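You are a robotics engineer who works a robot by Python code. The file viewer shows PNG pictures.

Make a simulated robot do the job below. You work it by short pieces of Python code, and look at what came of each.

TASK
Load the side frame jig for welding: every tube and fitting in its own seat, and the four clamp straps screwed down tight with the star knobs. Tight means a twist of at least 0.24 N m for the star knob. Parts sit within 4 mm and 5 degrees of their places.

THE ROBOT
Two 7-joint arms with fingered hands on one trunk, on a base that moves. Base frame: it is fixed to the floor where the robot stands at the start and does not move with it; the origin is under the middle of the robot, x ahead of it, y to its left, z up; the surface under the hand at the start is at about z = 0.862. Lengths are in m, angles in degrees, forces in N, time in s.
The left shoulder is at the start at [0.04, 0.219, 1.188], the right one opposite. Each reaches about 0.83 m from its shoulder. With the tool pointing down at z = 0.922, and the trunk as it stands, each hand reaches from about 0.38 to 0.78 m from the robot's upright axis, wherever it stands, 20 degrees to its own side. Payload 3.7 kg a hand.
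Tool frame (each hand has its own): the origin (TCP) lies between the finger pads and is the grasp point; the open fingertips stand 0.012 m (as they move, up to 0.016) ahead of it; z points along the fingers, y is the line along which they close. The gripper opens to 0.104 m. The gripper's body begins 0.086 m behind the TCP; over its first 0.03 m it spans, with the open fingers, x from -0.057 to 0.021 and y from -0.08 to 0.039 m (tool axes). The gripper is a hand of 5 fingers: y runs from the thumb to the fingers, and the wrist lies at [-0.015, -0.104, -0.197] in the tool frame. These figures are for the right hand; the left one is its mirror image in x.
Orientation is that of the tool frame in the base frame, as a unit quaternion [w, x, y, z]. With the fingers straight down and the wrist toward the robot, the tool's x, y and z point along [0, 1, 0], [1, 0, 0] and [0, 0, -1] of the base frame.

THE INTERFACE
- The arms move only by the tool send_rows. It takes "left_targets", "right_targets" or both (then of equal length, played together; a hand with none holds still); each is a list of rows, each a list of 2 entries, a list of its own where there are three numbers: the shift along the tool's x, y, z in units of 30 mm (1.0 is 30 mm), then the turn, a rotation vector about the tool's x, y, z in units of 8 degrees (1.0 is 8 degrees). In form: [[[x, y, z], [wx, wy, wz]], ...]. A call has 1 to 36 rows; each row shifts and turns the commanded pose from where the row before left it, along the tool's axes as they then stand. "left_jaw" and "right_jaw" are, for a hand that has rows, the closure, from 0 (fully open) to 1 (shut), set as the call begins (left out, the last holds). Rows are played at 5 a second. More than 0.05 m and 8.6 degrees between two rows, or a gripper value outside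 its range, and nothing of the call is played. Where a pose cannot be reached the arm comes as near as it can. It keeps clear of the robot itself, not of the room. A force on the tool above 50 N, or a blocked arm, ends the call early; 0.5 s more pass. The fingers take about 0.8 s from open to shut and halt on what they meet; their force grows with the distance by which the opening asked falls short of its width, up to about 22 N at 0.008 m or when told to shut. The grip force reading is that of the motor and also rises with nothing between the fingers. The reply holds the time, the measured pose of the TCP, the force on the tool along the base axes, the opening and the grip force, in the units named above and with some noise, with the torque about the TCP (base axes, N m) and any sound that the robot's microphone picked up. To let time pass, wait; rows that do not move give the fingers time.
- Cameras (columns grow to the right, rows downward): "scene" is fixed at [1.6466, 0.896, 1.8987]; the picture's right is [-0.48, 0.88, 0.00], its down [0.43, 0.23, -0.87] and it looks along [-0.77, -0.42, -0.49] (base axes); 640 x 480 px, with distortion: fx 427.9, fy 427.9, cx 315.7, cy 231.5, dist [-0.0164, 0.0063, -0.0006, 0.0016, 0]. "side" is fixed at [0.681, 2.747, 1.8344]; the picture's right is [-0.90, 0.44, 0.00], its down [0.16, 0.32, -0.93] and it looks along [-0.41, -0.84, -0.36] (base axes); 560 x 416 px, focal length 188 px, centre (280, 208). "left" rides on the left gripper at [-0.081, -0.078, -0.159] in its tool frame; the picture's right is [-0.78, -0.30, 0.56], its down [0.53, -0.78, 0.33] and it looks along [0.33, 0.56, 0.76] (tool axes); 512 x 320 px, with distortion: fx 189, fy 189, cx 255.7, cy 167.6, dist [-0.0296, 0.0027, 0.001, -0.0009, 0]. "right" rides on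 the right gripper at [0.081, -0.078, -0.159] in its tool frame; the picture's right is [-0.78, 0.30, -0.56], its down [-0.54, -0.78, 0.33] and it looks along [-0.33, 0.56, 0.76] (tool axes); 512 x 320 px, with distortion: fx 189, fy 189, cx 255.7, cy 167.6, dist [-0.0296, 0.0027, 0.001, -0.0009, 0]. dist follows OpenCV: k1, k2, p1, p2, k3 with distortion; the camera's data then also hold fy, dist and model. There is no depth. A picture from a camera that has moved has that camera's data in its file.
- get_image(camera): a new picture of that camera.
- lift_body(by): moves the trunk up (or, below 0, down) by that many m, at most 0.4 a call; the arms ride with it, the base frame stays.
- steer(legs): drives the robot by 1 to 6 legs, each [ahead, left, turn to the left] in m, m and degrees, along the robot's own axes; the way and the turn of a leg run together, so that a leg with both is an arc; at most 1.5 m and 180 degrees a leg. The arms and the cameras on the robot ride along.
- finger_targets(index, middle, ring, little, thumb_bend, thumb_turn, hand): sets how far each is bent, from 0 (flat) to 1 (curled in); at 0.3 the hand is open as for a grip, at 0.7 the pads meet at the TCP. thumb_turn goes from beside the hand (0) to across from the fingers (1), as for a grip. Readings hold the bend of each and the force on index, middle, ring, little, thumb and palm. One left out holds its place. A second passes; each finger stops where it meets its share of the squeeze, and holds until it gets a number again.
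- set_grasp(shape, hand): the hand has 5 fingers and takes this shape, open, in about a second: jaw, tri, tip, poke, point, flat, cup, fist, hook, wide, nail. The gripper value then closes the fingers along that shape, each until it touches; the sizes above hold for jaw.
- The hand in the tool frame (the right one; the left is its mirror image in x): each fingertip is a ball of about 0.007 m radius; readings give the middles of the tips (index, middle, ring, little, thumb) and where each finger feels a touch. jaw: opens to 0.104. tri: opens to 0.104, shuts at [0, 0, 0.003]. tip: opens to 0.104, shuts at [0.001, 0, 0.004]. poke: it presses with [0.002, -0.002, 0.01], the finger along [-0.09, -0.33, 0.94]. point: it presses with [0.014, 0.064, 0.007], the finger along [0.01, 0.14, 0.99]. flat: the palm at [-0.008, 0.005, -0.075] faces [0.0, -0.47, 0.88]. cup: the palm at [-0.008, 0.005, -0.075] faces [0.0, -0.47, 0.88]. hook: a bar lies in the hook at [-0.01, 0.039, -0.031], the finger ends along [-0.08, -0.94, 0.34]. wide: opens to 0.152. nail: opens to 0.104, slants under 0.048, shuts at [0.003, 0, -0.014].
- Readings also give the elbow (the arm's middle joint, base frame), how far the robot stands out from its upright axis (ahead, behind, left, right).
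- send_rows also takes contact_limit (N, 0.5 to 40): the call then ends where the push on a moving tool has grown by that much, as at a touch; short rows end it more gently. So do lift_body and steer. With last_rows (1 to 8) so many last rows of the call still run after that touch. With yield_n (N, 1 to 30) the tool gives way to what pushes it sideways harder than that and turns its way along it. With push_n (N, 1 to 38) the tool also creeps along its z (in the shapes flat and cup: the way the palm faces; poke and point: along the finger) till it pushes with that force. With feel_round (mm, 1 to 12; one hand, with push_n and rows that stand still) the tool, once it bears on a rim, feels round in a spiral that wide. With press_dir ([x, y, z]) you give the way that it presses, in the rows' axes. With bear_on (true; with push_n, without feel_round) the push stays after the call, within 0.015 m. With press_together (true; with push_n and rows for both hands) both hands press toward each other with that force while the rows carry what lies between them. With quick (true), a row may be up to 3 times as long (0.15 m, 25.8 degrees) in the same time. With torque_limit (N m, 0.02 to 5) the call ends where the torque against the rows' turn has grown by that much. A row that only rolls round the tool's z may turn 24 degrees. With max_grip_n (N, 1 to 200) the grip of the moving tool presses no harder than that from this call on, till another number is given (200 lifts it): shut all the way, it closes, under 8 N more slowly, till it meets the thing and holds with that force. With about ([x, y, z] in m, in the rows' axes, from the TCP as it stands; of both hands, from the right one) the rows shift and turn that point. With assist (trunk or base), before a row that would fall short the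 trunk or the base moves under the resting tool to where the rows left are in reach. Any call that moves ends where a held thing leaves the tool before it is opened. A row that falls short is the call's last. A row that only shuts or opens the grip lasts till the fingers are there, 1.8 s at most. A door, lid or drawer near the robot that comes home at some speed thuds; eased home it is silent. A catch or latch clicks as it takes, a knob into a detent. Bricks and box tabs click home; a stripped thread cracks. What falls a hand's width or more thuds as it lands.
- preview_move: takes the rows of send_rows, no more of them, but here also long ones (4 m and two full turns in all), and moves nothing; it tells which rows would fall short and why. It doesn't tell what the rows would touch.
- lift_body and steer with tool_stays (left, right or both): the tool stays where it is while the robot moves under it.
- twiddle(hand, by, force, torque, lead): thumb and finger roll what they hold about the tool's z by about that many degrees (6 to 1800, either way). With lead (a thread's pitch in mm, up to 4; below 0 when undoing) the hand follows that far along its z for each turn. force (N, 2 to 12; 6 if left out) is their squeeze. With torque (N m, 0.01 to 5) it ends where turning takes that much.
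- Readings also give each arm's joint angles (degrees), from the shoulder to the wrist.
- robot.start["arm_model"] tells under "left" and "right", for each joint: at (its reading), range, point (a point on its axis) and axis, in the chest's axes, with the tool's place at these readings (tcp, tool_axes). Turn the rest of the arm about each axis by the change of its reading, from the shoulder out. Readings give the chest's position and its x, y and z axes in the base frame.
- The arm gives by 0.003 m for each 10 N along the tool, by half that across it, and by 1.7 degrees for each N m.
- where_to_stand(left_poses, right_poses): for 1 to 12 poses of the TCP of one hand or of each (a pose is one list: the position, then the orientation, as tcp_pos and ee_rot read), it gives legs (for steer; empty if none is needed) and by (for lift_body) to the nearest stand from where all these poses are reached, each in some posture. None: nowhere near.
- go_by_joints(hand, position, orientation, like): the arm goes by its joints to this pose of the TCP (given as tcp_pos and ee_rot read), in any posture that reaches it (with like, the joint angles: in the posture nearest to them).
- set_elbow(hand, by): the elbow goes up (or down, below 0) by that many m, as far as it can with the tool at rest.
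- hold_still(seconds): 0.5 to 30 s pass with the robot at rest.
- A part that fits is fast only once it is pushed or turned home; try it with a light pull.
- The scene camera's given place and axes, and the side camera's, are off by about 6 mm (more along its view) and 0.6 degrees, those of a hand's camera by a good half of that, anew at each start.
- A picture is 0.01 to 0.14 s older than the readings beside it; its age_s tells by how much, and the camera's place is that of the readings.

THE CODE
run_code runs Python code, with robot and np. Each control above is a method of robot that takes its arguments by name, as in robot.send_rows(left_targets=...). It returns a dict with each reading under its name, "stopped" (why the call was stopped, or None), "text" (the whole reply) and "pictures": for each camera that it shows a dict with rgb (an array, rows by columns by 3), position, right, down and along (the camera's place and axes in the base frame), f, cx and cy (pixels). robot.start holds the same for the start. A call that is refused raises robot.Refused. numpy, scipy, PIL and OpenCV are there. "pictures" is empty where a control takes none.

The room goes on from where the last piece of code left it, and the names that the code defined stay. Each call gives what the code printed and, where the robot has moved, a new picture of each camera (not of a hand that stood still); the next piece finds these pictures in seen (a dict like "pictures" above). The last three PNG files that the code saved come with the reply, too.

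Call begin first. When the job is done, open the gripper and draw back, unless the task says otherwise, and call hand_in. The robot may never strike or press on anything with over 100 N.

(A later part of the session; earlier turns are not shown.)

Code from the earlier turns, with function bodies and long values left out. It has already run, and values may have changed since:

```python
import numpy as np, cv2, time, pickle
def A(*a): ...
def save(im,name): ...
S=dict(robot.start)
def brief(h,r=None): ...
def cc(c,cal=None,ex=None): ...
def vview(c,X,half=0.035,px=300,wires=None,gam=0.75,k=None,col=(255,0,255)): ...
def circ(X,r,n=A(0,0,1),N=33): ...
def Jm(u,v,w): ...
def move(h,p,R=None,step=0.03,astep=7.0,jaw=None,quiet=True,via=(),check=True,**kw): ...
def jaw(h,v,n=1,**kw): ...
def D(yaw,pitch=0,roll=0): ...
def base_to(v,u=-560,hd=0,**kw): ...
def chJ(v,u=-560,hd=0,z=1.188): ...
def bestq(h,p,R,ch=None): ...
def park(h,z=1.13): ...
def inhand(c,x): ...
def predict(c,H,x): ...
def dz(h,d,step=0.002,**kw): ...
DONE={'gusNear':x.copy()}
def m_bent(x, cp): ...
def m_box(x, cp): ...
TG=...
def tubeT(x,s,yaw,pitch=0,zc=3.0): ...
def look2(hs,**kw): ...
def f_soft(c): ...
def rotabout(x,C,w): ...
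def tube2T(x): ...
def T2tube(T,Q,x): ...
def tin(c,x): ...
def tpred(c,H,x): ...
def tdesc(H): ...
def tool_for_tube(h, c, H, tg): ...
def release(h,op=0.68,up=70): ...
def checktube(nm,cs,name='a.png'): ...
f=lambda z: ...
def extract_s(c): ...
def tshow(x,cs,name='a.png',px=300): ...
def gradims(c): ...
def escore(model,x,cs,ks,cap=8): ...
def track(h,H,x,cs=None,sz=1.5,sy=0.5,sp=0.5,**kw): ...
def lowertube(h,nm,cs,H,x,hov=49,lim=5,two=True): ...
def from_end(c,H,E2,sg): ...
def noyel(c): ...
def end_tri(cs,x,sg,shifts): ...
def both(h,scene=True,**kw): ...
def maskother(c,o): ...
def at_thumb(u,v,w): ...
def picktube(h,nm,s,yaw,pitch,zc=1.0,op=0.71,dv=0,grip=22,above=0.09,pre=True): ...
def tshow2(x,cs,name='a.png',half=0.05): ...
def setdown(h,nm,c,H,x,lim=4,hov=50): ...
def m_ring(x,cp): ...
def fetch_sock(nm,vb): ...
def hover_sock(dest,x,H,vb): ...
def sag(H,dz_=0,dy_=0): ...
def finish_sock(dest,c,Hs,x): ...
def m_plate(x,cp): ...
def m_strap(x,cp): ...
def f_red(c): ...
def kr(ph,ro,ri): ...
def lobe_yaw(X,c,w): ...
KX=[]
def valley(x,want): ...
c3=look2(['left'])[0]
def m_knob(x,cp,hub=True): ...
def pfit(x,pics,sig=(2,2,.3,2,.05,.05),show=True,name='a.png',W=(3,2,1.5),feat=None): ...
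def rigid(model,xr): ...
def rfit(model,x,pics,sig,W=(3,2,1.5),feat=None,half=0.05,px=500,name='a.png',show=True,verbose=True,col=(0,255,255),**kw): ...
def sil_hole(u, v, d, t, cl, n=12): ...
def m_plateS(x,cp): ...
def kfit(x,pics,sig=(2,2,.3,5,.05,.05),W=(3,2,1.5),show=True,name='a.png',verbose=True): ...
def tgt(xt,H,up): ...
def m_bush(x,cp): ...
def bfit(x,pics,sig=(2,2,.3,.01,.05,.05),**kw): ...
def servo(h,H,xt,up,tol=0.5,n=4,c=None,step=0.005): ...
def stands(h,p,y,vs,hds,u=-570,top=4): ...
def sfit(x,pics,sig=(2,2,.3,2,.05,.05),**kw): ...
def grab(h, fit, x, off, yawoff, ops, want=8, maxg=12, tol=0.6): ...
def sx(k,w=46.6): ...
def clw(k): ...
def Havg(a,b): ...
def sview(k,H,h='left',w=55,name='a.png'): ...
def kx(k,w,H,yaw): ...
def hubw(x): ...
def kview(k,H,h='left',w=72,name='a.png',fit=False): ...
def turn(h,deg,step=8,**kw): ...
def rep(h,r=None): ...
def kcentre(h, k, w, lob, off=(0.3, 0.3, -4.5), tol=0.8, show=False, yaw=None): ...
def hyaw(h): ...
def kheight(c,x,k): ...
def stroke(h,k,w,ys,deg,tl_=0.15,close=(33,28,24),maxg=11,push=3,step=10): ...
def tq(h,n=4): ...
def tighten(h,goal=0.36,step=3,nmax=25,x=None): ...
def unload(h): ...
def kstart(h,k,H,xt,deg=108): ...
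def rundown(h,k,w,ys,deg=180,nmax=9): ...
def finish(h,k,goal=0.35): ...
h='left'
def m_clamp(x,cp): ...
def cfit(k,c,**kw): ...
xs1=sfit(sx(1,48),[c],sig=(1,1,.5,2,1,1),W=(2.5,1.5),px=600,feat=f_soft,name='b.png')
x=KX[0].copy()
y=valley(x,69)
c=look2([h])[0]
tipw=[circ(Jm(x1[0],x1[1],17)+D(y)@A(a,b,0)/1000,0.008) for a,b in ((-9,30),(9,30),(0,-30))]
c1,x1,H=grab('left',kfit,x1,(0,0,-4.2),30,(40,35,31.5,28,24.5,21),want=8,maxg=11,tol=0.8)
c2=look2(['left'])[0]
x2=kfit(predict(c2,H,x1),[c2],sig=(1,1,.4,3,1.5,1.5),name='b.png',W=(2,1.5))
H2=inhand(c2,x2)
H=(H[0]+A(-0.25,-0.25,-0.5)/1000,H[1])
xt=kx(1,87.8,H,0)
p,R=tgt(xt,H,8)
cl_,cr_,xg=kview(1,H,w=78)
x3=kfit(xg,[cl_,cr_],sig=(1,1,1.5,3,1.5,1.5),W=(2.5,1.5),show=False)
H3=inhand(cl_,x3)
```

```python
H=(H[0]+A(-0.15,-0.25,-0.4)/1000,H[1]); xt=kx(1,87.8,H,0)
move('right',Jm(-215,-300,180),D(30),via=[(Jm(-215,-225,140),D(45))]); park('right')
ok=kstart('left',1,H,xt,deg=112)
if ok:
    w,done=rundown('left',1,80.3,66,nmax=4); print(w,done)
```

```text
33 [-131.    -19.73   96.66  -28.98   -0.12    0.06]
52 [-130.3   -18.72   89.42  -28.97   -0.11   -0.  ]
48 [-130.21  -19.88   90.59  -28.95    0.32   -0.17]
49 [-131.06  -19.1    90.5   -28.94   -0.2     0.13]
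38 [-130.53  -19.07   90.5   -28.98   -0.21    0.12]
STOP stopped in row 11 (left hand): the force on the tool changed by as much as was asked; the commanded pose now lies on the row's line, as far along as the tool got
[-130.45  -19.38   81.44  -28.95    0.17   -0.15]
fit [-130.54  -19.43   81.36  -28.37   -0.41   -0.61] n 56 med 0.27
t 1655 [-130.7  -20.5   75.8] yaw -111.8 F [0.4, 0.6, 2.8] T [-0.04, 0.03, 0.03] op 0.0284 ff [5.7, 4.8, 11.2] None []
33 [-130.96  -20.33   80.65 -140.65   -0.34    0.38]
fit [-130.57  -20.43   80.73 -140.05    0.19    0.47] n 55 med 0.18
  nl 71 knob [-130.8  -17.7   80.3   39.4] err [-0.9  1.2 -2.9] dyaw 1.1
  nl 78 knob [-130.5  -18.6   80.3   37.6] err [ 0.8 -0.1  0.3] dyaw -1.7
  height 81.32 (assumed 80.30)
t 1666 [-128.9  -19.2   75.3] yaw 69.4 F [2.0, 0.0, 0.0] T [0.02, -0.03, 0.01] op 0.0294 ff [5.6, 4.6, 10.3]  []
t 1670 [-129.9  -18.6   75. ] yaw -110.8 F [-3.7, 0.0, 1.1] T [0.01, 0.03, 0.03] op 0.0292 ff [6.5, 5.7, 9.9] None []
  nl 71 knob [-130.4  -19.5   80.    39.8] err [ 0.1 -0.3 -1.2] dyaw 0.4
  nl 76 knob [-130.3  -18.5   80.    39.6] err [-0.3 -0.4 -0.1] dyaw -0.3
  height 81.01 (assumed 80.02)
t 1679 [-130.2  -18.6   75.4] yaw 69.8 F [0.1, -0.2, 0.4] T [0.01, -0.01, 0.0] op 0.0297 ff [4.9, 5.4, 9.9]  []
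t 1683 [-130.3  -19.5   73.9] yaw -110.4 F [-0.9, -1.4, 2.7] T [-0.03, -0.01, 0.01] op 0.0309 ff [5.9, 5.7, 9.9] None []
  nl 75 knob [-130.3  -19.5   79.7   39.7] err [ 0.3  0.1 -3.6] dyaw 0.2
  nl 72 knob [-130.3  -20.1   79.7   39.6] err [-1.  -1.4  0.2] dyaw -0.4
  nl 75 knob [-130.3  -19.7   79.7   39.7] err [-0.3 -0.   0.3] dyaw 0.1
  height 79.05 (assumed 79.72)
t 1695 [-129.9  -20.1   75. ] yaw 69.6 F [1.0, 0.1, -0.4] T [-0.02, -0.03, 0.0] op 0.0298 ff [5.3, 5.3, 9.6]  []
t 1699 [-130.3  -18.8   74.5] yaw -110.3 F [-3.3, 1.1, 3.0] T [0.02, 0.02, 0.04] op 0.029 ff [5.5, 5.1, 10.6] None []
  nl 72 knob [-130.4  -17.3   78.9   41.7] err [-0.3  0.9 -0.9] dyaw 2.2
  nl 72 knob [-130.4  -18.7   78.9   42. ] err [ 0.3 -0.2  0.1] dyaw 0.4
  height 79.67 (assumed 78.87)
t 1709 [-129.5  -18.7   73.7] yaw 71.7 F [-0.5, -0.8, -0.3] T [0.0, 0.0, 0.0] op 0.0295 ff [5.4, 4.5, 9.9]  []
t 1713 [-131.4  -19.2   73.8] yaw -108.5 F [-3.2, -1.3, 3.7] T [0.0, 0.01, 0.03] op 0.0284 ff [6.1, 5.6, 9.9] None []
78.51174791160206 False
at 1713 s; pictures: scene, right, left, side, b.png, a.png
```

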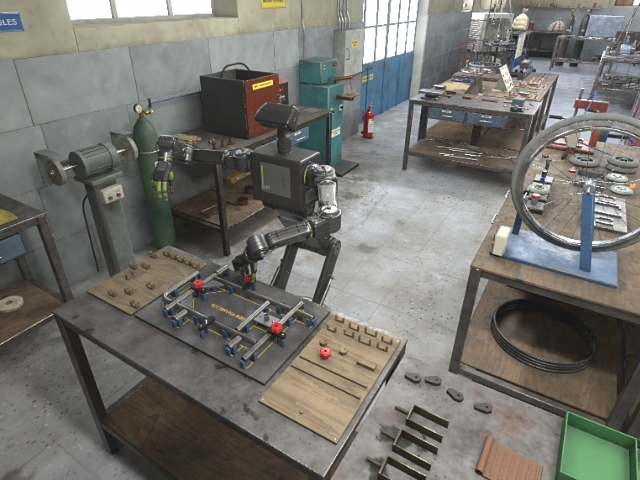

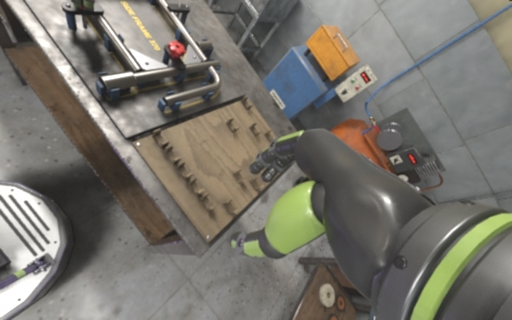

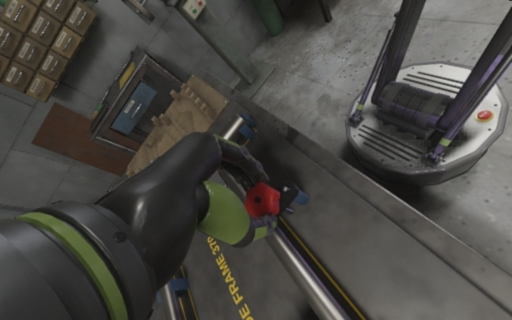

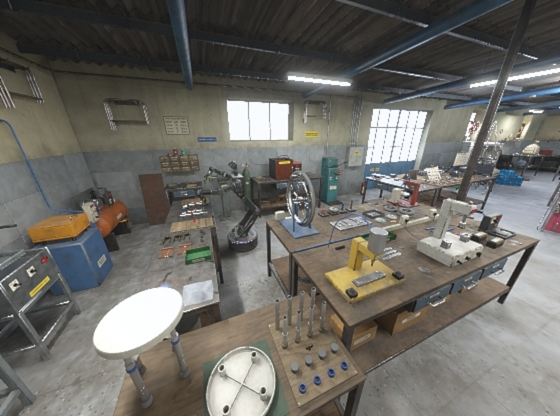

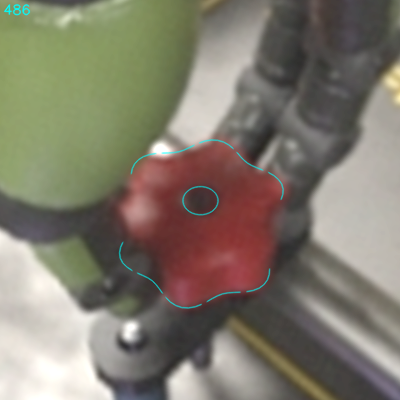

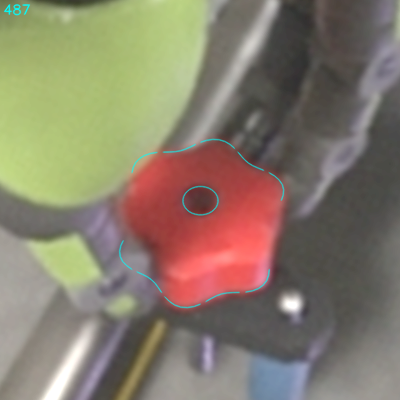

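```python
def rundown(h,k,w,ys,deg=180,nmax=9):
    for i in range(nmax):
        slow=w<76.6
        r=stroke(h,k,w,ys,deg,tl_=0.12 if slow else 0.15,step=6 if slow else 10,maxg=14 if slow else 11,close=(33,27,22) if slow else (33,28,24),push=2.5)
        w=max(w-1.25*deg/360,75.4)
        if r['stopped']: return w,True
    return w,False
w,done=rundown('left',1,77.9,66,nmax=6); print(w,done)
print(np.round(tq('left'),2))
```

```text
nl 72 knob [-130.6  -19.2   77.9   43.1] err [ 1.  -0.6 -1.2] dyaw 1.4
  nl 74 knob [-130.7  -19.2   77.9   44. ] err [-1.  -0.3 -0. ] dyaw 0.8
  nl 71 knob [-130.5  -19.1   77.9   43.1] err [0.2 0.6 1. ] dyaw -0.8
  height 78.27 (assumed 77.90)
t 1725 [-128.8  -18.8   73.7] yaw 74.0 F [-0.2, -0.6, 0.5] T [0.01, -0.04, -0.01] op 0.0299 ff [3.9, 4.4, 10.0]  []
t 1729 [-130.2  -19.9   74.1] yaw -105.9 F [-1.7, 2.0, 2.7] T [0.01, 0.04, 0.02] op 0.0297 ff [4.6, 5.5, 10.4] None []
  nl 71 knob [-130.7  -19.5   77.3   45.1] err [-0.3  1.  -1. ] dyaw 1.0
  nl 71 knob [-130.6  -18.9   77.3   44.7] err [ 0.2 -0.4  0.6] dyaw -0.3
  height 77.84 (assumed 77.28)
t 1738 [-128.9  -18.6   72.7] yaw 75.2 F [0.8, -1.4, 0.4] T [-0.01, 0.0, -0.04] op 0.0288 ff [4.6, 4.4, 10.3]  []
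t 1742 [-131.8  -18.6   71.3] yaw -105.3 F [-2.7, 0.2, 2.6] T [0.0, 0.01, 0.03] op 0.0302 ff [5.5, 6.1, 10.1] None []
  nl 74 knob [-130.7  -19.1   76.7   44.8] err [ 1.1  0.4 -1.2] dyaw 0.1
  nl 76 knob [-130.7  -19.1   76.6   44.6] err [-0.9 -0.5 -0.6] dyaw -0.1
  nl 76 knob [-130.7  -19.1   76.6   44.1] err [ 0.4 -0.4  0.6] dyaw -0.7
  height 77.01 (assumed 76.65)
t 1752 [-129.2  -18.9   72.4] yaw 74.7 F [0.3, 1.0, 0.3] T [-0.01, 0.0, -0.01] op 0.0303 ff [4.7, 5.6, 10.1]  []
t 1756 [-130.9  -19.7   70.5] yaw -105.4 F [-3.9, -1.5, 3.6] T [-0.02, 0.0, 0.04] op 0.0303 ff [6.0, 6.3, 9.6] None []
  nl 73 knob [-130.7  -19.3   76.    44.1] err [ 0.2 -0.2 -1.3] dyaw -0.7
  nl 68 knob [-130.6  -19.1   76.    43.4] err [ 0.3 -0.4 -0.2] dyaw -0.9
  height 76.35 (assumed 76.03)
t 1766 [-129.7  -19.    70.7] yaw 74.3 F [-1.1, -2.7, 0.4] T [0.04, -0.01, 0.04] op 0.0284 ff [6.4, 5.1, 13.9]  []
t 1772 [-130.7  -19.5   71.3] yaw -28.1 F [-1.9, -1.9, 0.1] T [-0.02, 0.0, 0.13] op 0.0276 ff [7.1, 6.0, 14.2] stopped in row 18 (left hand): the torque grew by the amount asked; the commanded pose is now the measured one []
75.4 True
[-0.01 -0.02  0.09 -2.25 -2.08  0.5 ]
at 1773 s; pictures: scene, left, side
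```

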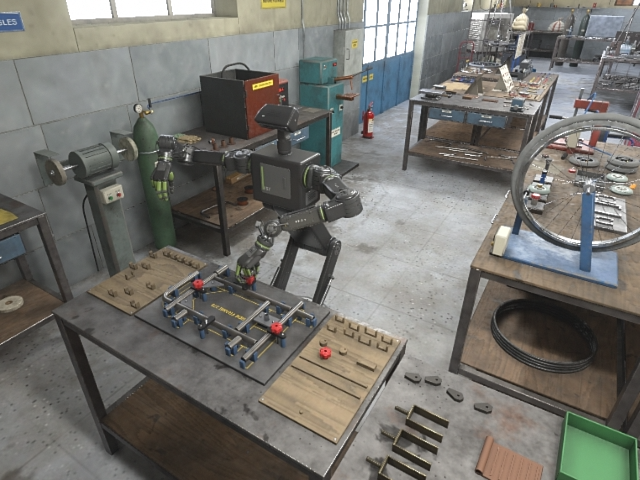

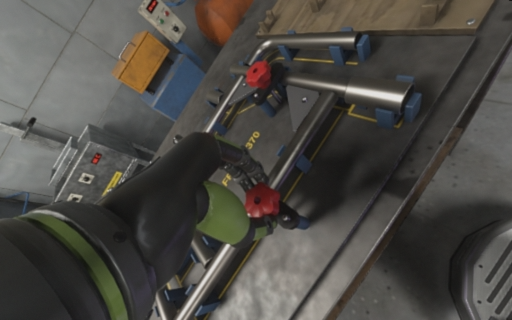

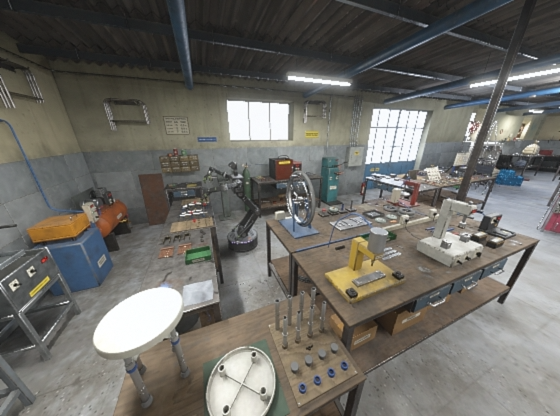

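```python
t,xb=finish('left',1)
if t[2]>0.32:
    unload('left'); c=look2(['left'])[0]; xk=kfit(xb,[c],sig=(1,1,.3,8,.05,.05)); DONE['knob1']=xk
for v,u,hd in [(-100,-570,-25),(-50,-570,-35),(-150,-570,-35)]:
    print(v,u,hd,[(y,(bestq('left',Jm(126,0.8,72),D(y),chJ(v,u,hd)) or [None])[0]) for y in (70,50,0,-90,-110)])
```

```text
fit [-130.11  -19.46   75.56  -55.25   -0.     -0.  ] n 54 med 0.15
yaw -31.1 Tz 0.140 [ 0.02  0.02  0.14 -3.07 -1.57  0.63] [11.2, 8.4, 21.2] 0.0268  []
yaw -34.4 Tz 0.137 [ 0.01  0.04  0.14 -1.33 -1.8   0.43] [11.5, 8.8, 21.0] 0.0268  []
yaw -37.0 Tz 0.170 [ 0.    0.03  0.17 -3.5  -2.2   2.1 ] [11.3, 8.4, 21.6] 0.0268  []
yaw -40.4 Tz 0.173 [ 0.02  0.02  0.17 -4.07 -1.93  2.47] [11.3, 8.6, 21.8] 0.0268  []
yaw -43.1 Tz 0.183 [-0.01  0.03  0.18 -2.33 -1.33  1.97] [11.6, 9.0, 21.6] 0.0267  []
yaw -46.3 Tz 0.200 [ 0.02  0.05  0.2  -4.13 -1.7   2.37] [11.7, 8.9, 22.0] 0.0267  []
yaw -49.1 Tz 0.220 [-0.01  0.03  0.22 -4.33 -1.47  2.2 ] [11.4, 9.2, 22.3] 0.0264  []
yaw -52.3 Tz 0.210 [-0.01  0.02  0.21 -3.5  -2.5   1.17] [11.7, 9.2, 21.9] 0.0264  []
yaw -55.1 Tz 0.217 [ 0.01  0.03  0.22 -3.77 -1.77  2.53] [11.8, 9.0, 22.3] 0.0264  []
yaw -58.1 Tz 0.270 [ 0.04  0.04  0.27 -3.17 -1.93  0.43] [11.1, 9.8, 21.8] 0.0264  []
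yaw -60.6 Tz 0.257 [-0.01  0.02  0.26 -3.6  -2.1   0.9 ] [11.3, 9.6, 21.8] 0.0264  []
yaw -63.8 Tz 0.267 [-0.01  0.03  0.27 -3.83 -1.9   2.47] [11.5, 9.4, 22.2] 0.0264  []
yaw -67.4 Tz 0.137 [ 0.03  0.02  0.14 -6.3  -2.    1.63] [11.2, 11.2, 20.7] 0.0263  []
slipping?
held [ 0.02   0.017  0.083 -6.233 -1.983  1.633]
fit [-129.9   -19.75   75.68  -90.48   -0.     -0.  ] n 49 med 0.26
hand -39.29626996349487 knob -35.22670879974693
-100 -570 -25 [(70, 25), (50, 31), (0, 53), (-90, 40), (-110, None)]
-50 -570 -35 [(70, 22), (50, 28), (0, 50), (-90, 46), (-110, 32)]
-150 -570 -35 [(70, 23), (50, 29), (0, 47), (-90, 40), (-110, 26)]
at 1796 s; pictures: scene, left, side, b.png
```

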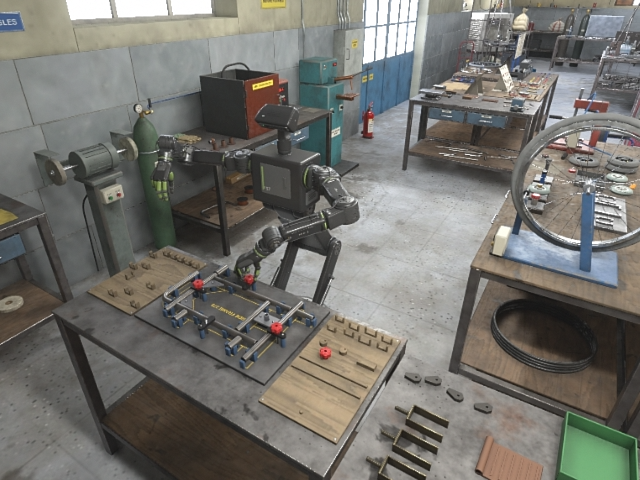

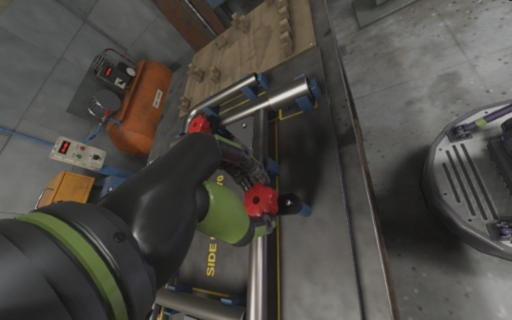

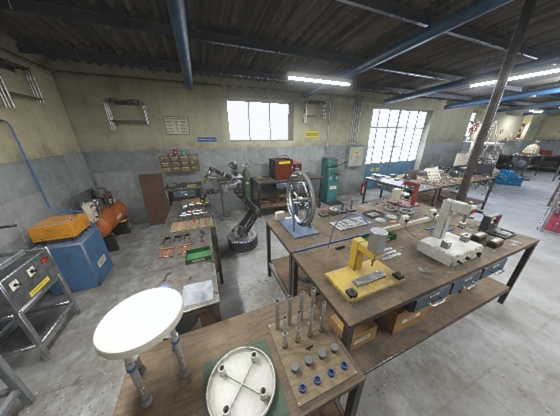

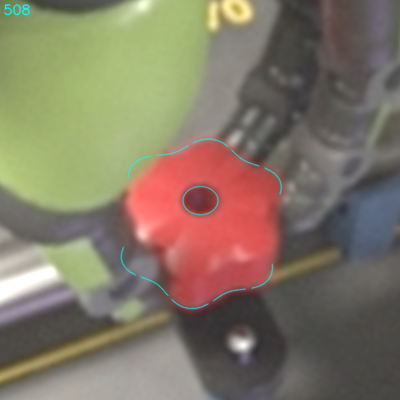

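```python
print([k for k in S if not k.startswith('left_') and not k.startswith('right_') and 'stopped in row' not in k])
print({k:S[k] for k in S if 'sound' in k.lower() or 'hear' in k.lower() or 'mic' in k.lower()})
print(S['left_touch'],S['left_fingertips'][:2],S['left_fingertips'][4])
log=tighten('left',goal=0.30,step=2,nmax=6)
print(S['left_touch'])
c=look2([h])[0]; x0=xb.copy(); x0[3]=hyaw(h)-18; xb2=kfit(x0,[c],sig=(1,1,.3,8,.05,.05),W=(4,2,1.5),name='b.png')
```

```text
['stopped', 'text', 'clock', 'trunk travel left (down, up)', 'robot x, y, heading', 'stands out', 'chest position', 'chest axes', 'pictures', 'arm_model', 'taken', "right joints allow a turn about the tool's z of", "left joints allow a turn about the tool's z of", 'right hand out of reach, approached as far as the arm can', 'stops so far', 'stopped in leg 1']
{}
[[-0.0067, 0.0181, 0.0027], [0.0092, 0.0171, 0.0033], None, None, [0.0006, -0.016, 0.0029]] [[-0.01, 0.0198, 0.0028], [0.0092, 0.0213, 0.0035]] [0.0002, -0.021, 0.0023]
yaw -69.5 Tz 0.103 [ 0.09  0.01  0.1  -5.27 -0.2   2.8 ] [11.5, 10.1, 22.1] 0.0258  []
yaw -71.2 Tz 0.097 [ 0.07  0.01  0.1  -4.9  -1.07  0.8 ] [13.1, 9.9, 22.1] 0.0258  []
yaw -73.1 Tz 0.223 [ 0.09  0.02  0.22 -5.87 -0.53  2.77] [11.9, 11.4, 23.9] 0.0262  []
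yaw -75.0 Tz 0.287 [ 0.09  0.03  0.29 -5.43  0.27  3.4 ] [10.6, 11.0, 24.3] 0.0262  []
yaw -77.2 Tz 0.283 [ 0.04  0.04  0.28 -4.57 -2.03  1.03] [10.6, 11.6, 22.6] 0.026  []
yaw -79.2 Tz 0.280 [ 0.01  0.03  0.28 -6.8  -0.8   1.67] [10.4, 11.2, 22.8] 0.0257  []
[[-0.0054, 0.0185, 0.0041], [0.0071, 0.0178, 0.0025], None, None, [0.0, -0.016, 0.0034]]
fit [-130.15  -19.56   75.76  -95.39    0.     -0.  ] n 49 med 0.22
at 1806 s; pictures: scene, left, side, b.png
```

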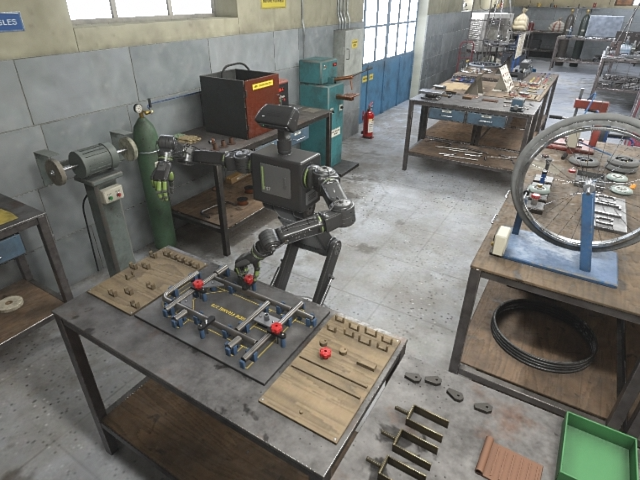

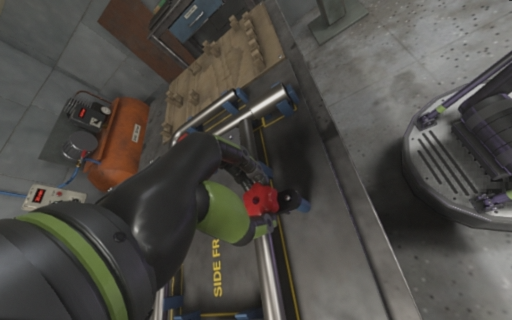

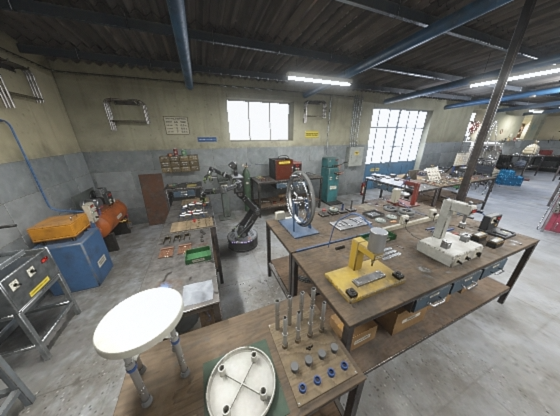

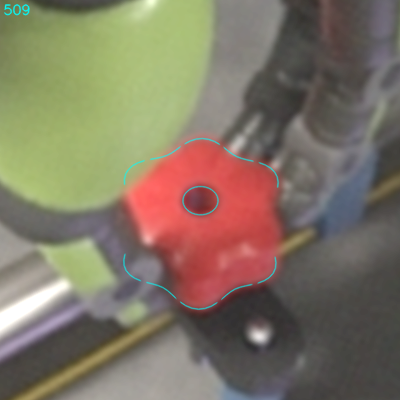

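```python
log=tighten('left',goal=0.345,step=3,nmax=9); t=tq(h,6); print('held',np.round(t,3),S['left_touch'])
c=look2([h])[0]; x0=xb2.copy(); x0[3]=hyaw(h)-16; xb3=kfit(x0,[c],sig=(1,1,.3,8,.05,.05),W=(4,2,1.5),name='b.png')
if t[2]>0.32:
    unload('left'); c=look2(['left'])[0]; xk=kfit(xb3,[c],sig=(1,1,.3,8,.05,.05)); DONE['knob1']=xk
```

```text
yaw -82.2 Tz 0.333 [ 0.03  0.04  0.33 -7.37 -0.43  1.13] [10.4, 11.7, 23.5] 0.0258  []
yaw -85.0 Tz 0.323 [ 0.03  0.01  0.32 -6.1  -0.7   1.7 ] [10.1, 11.8, 23.3] 0.0258  []
yaw -88.0 Tz 0.347 [ 0.04  0.02  0.35 -5.67 -0.33  2.2 ] [9.8, 12.0, 23.5] 0.0258  []
held [ 0.032  0.008  0.343 -5.367  0.033  2.35 ] [[-0.0062, 0.0169, 0.0038], [0.0069, 0.0167, 0.004], None, None, [0.0002, -0.0165, 0.0028]]
fit [-130.18  -19.42   75.82 -104.84    0.     -0.  ] n 48 med 0.14
[-0.03 -0.01  0.11 -9.13  0.97  1.27]
zero [ 0.012  0.006 -0.002 -0.12  -0.22   0.18 ]
fit [-130.13  -19.42   75.96 -104.46   -0.     -0.01] n 108 med 0.20
at 1822 s; pictures: scene, left, side, b.png, a.png
```

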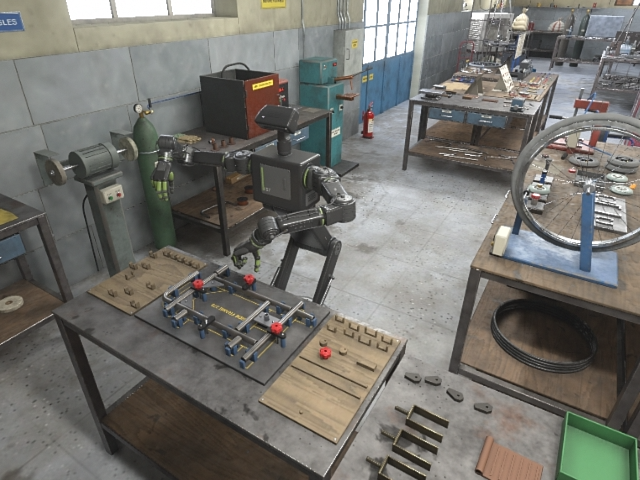

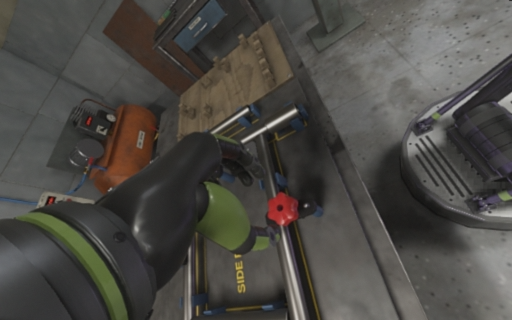

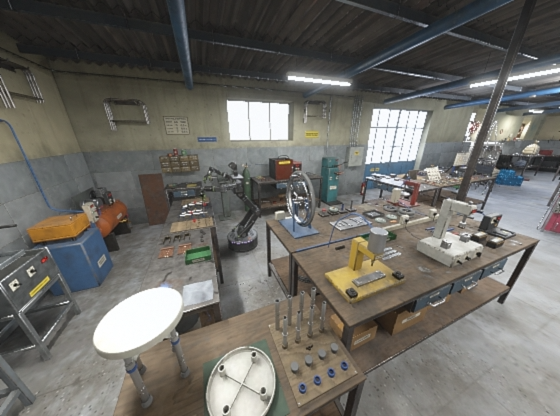

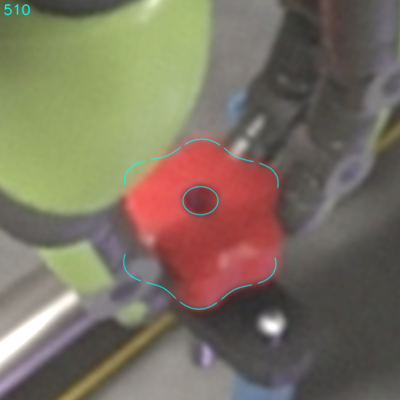

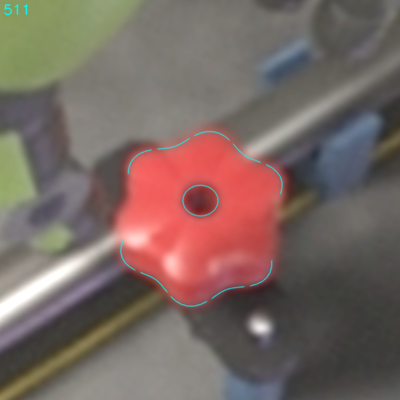

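```python
move(h,Jm(-110,20,170),D(-10),via=[(Jm(-130,-19,160),D(-70))])
base_to(150,u=-590,hd=0)
x=KX[1].copy(); x[2]=25.0; y=valley(x,-4); x[3]=y-30
move('left',Jm(x[0],x[1],70),D(y),jaw=1-48/104,via=[(Jm(x[0],x[1],140),D(y))])
c1,x1,H=grab('left',kfit,x,(0,0,-4.2),30,(40,35,31.5,28,24.5,21),want=8,maxg=11,tol=0.8)
r=dz('left',60,0.008); print(brief('left'),S['left_finger forces'])
c2=look2(['left'])[0]; x2=kfit(predict(c2,H,x1),[c2],sig=(1,1,.4,3,1.5,1.5),name='b.png',W=(2,1.5)); H2=inhand(c2,x2); print(np.round(H2[0]*1000,2),np.round(predict(c2,H,x1)[:6],2))
H=Havg(H,H2)
```

```text
base [-593.  144.] 0.6 None
fit [  5.94 401.73  24.82 -33.56   0.    -0.  ] n 108 med 0.27
fit [  7.02 401.2   24.67 -34.2    0.    -0.  ] n 80 med 0.28
err [-0.9 -0.2  0.3] [  7.3 402.1  20.8  -0.1   0.2  -3.6]
fit [  5.38 401.4   24.51 -34.29   0.    -0.  ] n 80 med 0.30
err [-0.6  0.3 -0.7] [  5.1 402.   19.7  -0.1   0.2  -3.6]
40 0.041 [0.0, 0.0, 0.0, 0.0, 0.1, 0.0]
35 0.0348 [0.0, 0.0, 0.0, 0.0, 0.0, 0.0]
31.5 0.0309 [2.1, 1.8, 0.1, 0.0, 3.6, 0.1]
28 0.0298 [2.9, 2.8, 0.0, 0.0, 5.6, 0.0]
24.5 0.0305 [5.1, 4.6, 0.0, 0.1, 9.7, 0.0]
[[-0.0081, 0.0176, 0.0041], [0.0089, 0.0173, 0.0027], None, None, [0.0001, -0.0163, 0.0023]]
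fit [  6.22 401.47  24.45 -32.45   0.    -0.  ] n 54 med 0.23
[-0.23  1.33 -4.71] [  4.9 401.8  19.7  -0.1   0.2  -3.6]
left p=[0.7299 0.4505 0.9447] z=[-0.004 -0.001 -1.   ] y=[ 0.993 -0.121 -0.004] F=[0.4, 0.2, 0.2] T=[-0.01, 0.0, 0.0] open=0.0301 grip=10.8 stop=None [4.8, 5.1, 0.0, 0.1, 10.2, 0.0]
fit [  7.97 402.01  86.2  -33.15  -0.19   0.33] n 52 med 0.21
[ 0.32  1.56 -4.67] [  7.7  401.47  86.24 -32.44   0.     0.02]
at 1842 s; pictures: scene, right, left, side, a.png, b.png
```

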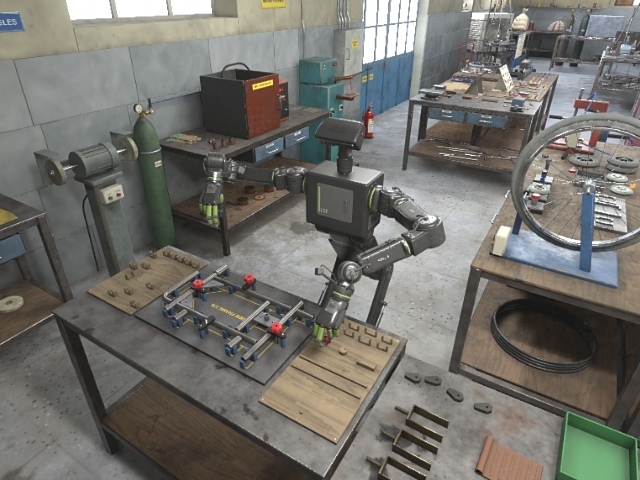

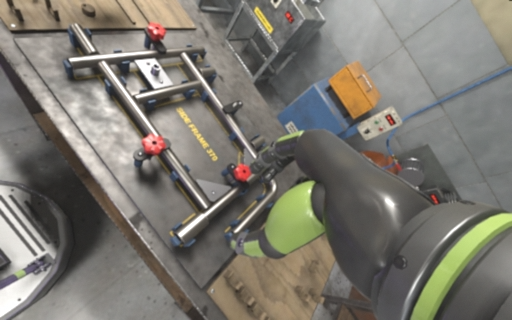

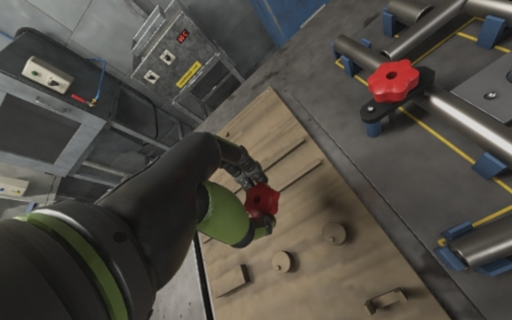

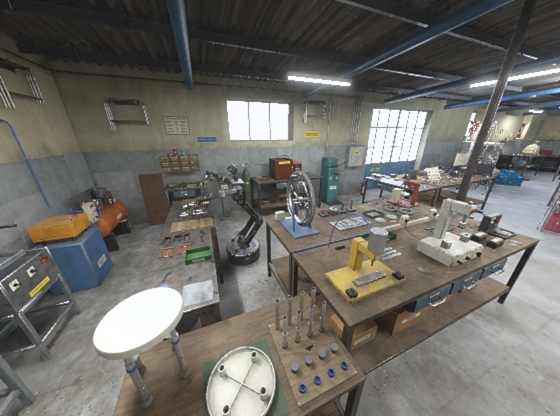

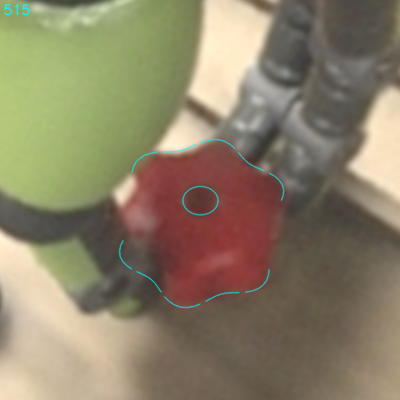

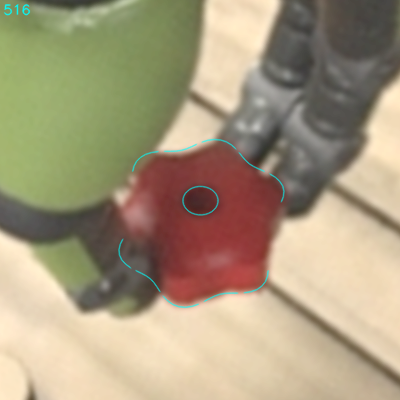

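```python
H=(H[0]+A(-0.45,-0.5,-1.0)/1000,H[1])
move(h,Jm(0,380,175),D(5),via=[(Jm(6,402,160),D(0))])
base_to(-50,u=-572,hd=0); base_to(-50,u=-572,hd=-35)
xt=kx(3,87.8,H,0); p,R=tgt(xt,H,8)
move('left',p,R,via=[(p+A(0,0,0.07),R)])
c=look2([h])[0]; xg=predict(c,H,xt); print(c['nl'],np.round(xg[:6],2),S['left_joint angles'])
x3=kfit(xg,[c],sig=(1,1,.2,3,1,1),W=(2,1.5),name='b.png'); print(np.round(H[0]*1000,2),np.round(inhand(c,x3)[0]*1000,2))
save(vview(c,Jm(xg[0],xg[1],60),0.06,700,m_strap(DONE['strap3'],cc(c)['position'])+clw(3),col=(0,255,255))[0],'a.png')
```

```text
base [-572.  -48.] 0.7 None
base [-569.  -46.] -35.2 None
37 [125.45   0.39  96.47 -29.38   0.21  -0.22] [109.2, 65.4, -122.0, 95.0, 59.9, -60.5, 75.9]
fit [125.74   0.14  96.43 -29.24  -0.03   0.28] n 50 med 0.37
[-0.41  0.95 -5.69] [-0.65  1.24 -5.65]
at 1852 s; pictures: scene, right, left, side, b.png, a.png
```

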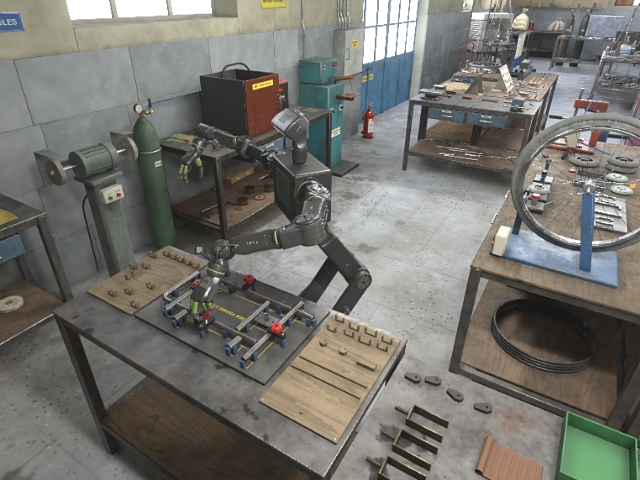

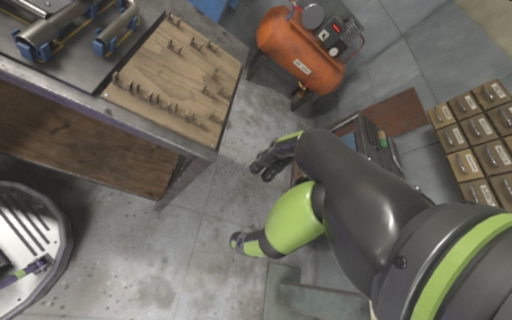

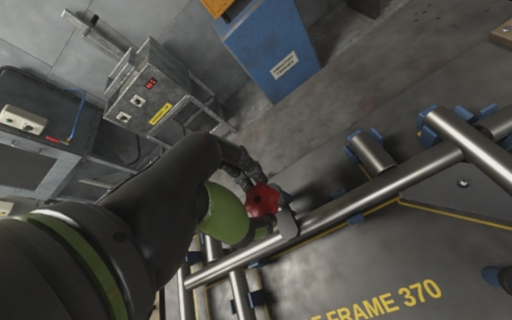

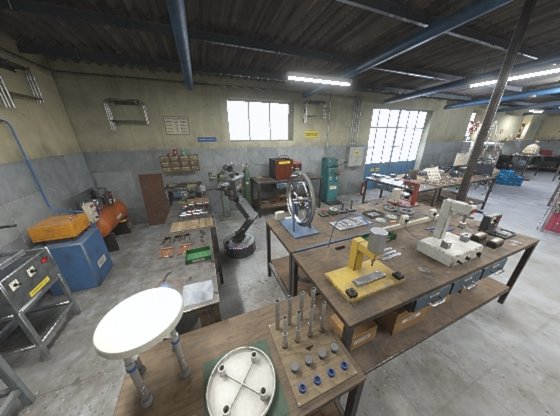

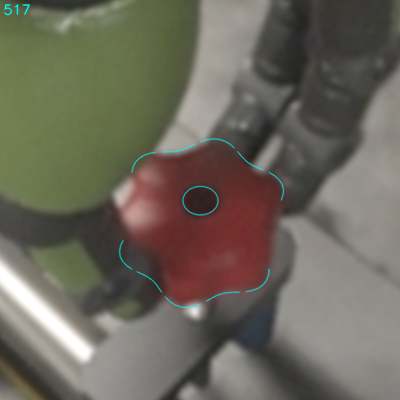

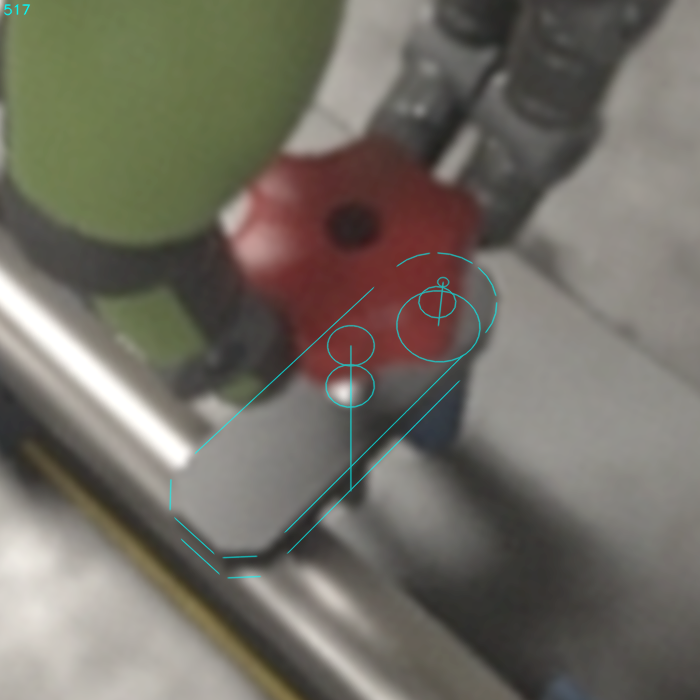

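```python
H=((H[0]+inhand(c,x3)[0])/2,H[1]); xt=kx(3,87.8,H,0); xt[:2]+=(-0.2,-0.2)
ok=kstart('left',3,H,xt,deg=110)
if ok:
    w,done=rundown('left',3,80.3,66,nmax=4); print(w,done)
```

```text
34 [125.48  -0.01  96.45 -29.4    0.16  -0.15]
40 [126.23   1.31  89.58 -28.91   0.07  -0.13]
30 [125.66   1.29  90.59 -29.4   -0.38   0.07]
34 [125.92   0.1   89.98 -28.97   0.2    0.21]
39 [126.08   0.34  89.9  -29.44  -0.07  -0.16]
STOP stopped in row 11 (left hand): the force on the tool changed by as much as was asked; the commanded pose now lies on the row's line, as far along as the tool got
[126.34   0.5   81.76 -28.87  -0.11  -0.18]
fit [125.54   0.28  81.63 -28.68  -0.68  -0.37] n 51 med 0.23
t 1863 [124.8   0.5  74.4] yaw -109.7 F [0.3, 0.4, 2.5] T [0.01, -0.02, 0.01] op 0.0294 ff [5.2, 4.4, 10.4] None []
103 [ 125.73   -0.06   81.26 -138.85    0.58    0.69]
fit [ 125.7     0.3    81.2  -138.59    0.57    0.5 ] n 49 med 0.13
  nl 28 knob [125.6   1.2  80.3  40.4] err [-0.1  0.7 -1.6] dyaw 0.3
  nl 27 knob [125.7   1.3  80.3  40. ] err [-0.  -0.1 -0.3] dyaw -0.6
  height 81.22 (assumed 80.30)
t 1873 [125.9  -0.   75.1] yaw 70.5 F [-0.4, -1.8, 0.1] T [0.0, 0.02, -0.05] op 0.0304 ff [4.2, 4.5, 9.7]  []
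t 1878 [125.5   1.6  73.6] yaw -109.7 F [-3.0, -1.0, 3.7] T [0.0, 0.02, -0.01] op 0.0289 ff [5.5, 5.3, 9.7] None []
  nl 31 knob [125.6   1.   79.7  40.5] err [-0.6  0.6 -2.6] dyaw 0.2
  nl 27 knob [125.7   1.3  79.7  40.6] err [ 0.1 -0.1  0.6] dyaw 0.4
  height 80.54 (assumed 79.67)
t 1887 [127.4   1.6  75.4] yaw 70.5 F [0.0, 0.6, 0.6] T [0.03, 0.0, 0.02] op 0.0298 ff [5.4, 4.5, 10.1]  []
t 1891 [124.5   0.9  74.7] yaw -109.5 F [-3.2, -1.9, 2.2] T [-0.07, 0.03, 0.04] op 0.0281 ff [7.0, 6.1, 9.3] None []
  nl 28 knob [125.6   1.   79.1  41.1] err [-0.2 -0.8 -1.5] dyaw 0.4
  nl 28 knob [125.8   1.2  79.1  41.4] err [0.2 0.2 1.1] dyaw 0.5
  height 79.70 (assumed 79.05)
t 1900 [126.9   1.1  75.8] yaw 71.0 F [-0.9, -1.4, -0.2] T [-0.02, 0.0, 0.01] op 0.0296 ff [5.5, 3.5, 10.1]  []
t 1904 [126.3   0.2  74.5] yaw -109.1 F [-1.9, 0.9, 1.9] T [0.02, 0.0, 0.04] op 0.0288 ff [6.3, 4.3, 10.1] None []
  nl 27 knob [125.5   0.3  78.4  42.2] err [-1.3 -0.1 -2. ] dyaw 1.3
  nl 27 knob [125.6   0.9  78.4  42. ] err [ 0.8 -0.2  0.5] dyaw -0.4
  height 78.70 (assumed 78.42)
t 1914 [127.5   1.2  74.2] yaw 72.3 F [0.1, 1.5, 0.1] T [-0.01, 0.02, -0.02] op 0.0292 ff [5.3, 5.5, 10.2]  []
t 1918 [124.6   1.3  73.7] yaw -107.8 F [-4.1, 0.1, 1.6] T [-0.03, 0.05, 0.02] op 0.0293 ff [6.2, 5.6, 10.2] None []
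77.8 False
at 1918 s; pictures: scene, left, side, b.png, a.png
```

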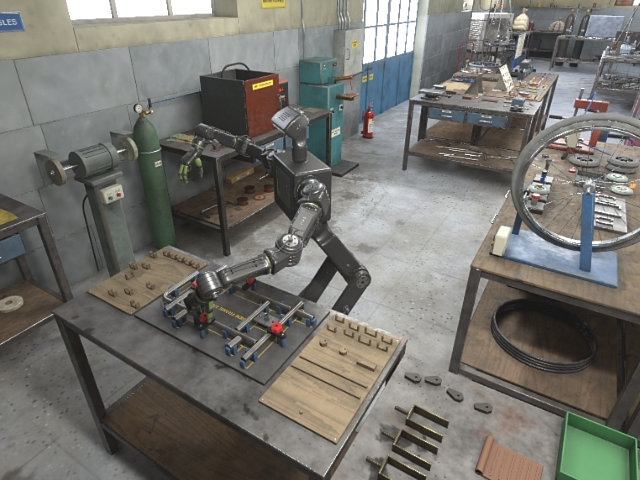

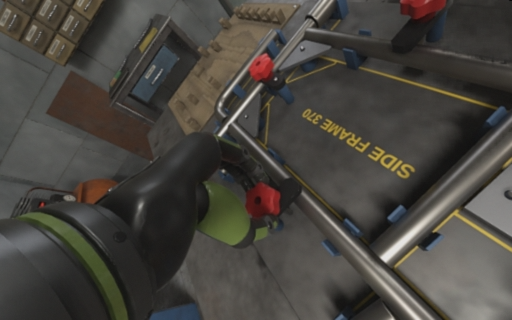

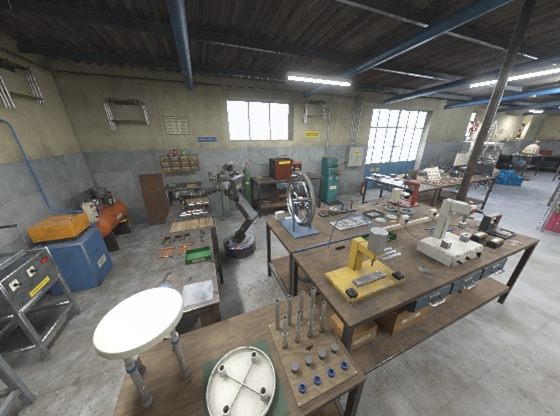

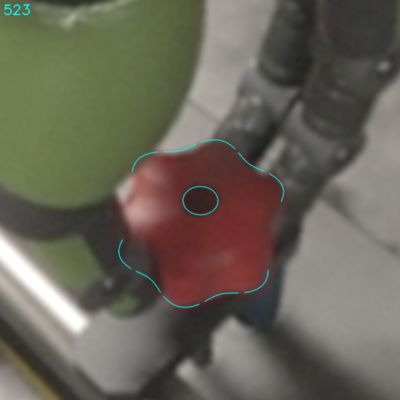

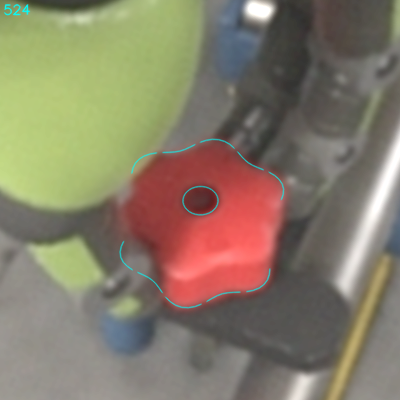

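```python
w,done=rundown('left',3,77.9,66,nmax=6); print(w,done)
print(np.round(tq('left'),2))
```

```text
nl 28 knob [125.5   1.1  77.9  43.9] err [ 0.3  0.3 -0.6] dyaw 1.6
  height 78.56 (assumed 77.90)
t 1927 [125.4   0.9  73. ] yaw 72.3 F [0.3, -0.4, 0.2] T [-0.01, 0.01, 0.02] op 0.0294 ff [5.3, 5.3, 10.7]  []
t 1931 [125.3   1.1  71.3] yaw -107.7 F [-2.5, 0.4, 2.1] T [-0.02, 0.04, 0.01] op 0.029 ff [5.3, 5.8, 11.1] None []
  nl 28 knob [125.5   0.5  77.3  44.9] err [-0.8  0.5 -2.6] dyaw 2.7
  nl 27 knob [125.7   0.9  77.3  44.8] err [ 0.6 -0.2  1.6] dyaw 0.1
  nl 27 knob [125.6   1.2  77.3  45.4] err [-0.1  0.7  0.5] dyaw 0.3
  height 78.15 (assumed 77.28)
t 1941 [126.    0.6  72.8] yaw 75.2 F [-0.4, 0.5, -0.4] T [0.02, 0.02, -0.03] op 0.0285 ff [5.6, 5.5, 10.2]  []
t 1945 [126.2  -0.7  71.9] yaw -105.2 F [-2.4, 0.6, 3.7] T [-0.01, 0.01, 0.04] op 0.0282 ff [6.2, 4.5, 10.8] None []
  nl 27 knob [125.7   1.   76.7  45.7] err [ 0.6  0.7 -1.7] dyaw 0.6
  nl 27 knob [125.5   0.8  76.6  46.5] err [-0.1  0.   0. ] dyaw 0.9
  height 76.99 (assumed 76.65)
t 1954 [125.7   0.3  72.8] yaw 75.5 F [0.1, 0.1, 0.3] T [-0.02, 0.0, 0.01] op 0.0288 ff [5.5, 4.3, 10.0]  []
t 1958 [125.2   0.7  70.9] yaw -104.5 F [-1.7, 0.1, 2.8] T [-0.07, 0.02, 0.03] op 0.0285 ff [5.9, 5.1, 10.8] None []
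  nl 27 knob [125.6   0.9  76.   46.1] err [ 0.4  0.1 -1.4] dyaw 0.4
  nl 27 knob [125.6   1.5  76.   45.8] err [-0.2  0.3  0.8] dyaw -0.3
  height 77.16 (assumed 76.03)
t 1967 [125.9   1.1  71.9] yaw 76.1 F [-0.2, 0.1, 1.2] T [-0.01, -0.01, 0.01] op 0.0279 ff [7.2, 7.1, 13.7]  []
t 1972 [126.3   1.8  71.4] yaw -35.7 F [-0.1, -1.6, 0.6] T [-0.02, 0.01, 0.1] op 0.0281 ff [7.6, 7.3, 14.6] stopped in row 20 (left hand): the torque grew by the amount asked; the commanded pose is now the measured one []
75.4 True
[-0.01 -0.02  0.11 -0.57 -1.1   0.3 ]
at 1973 s; pictures: scene, left, side
```

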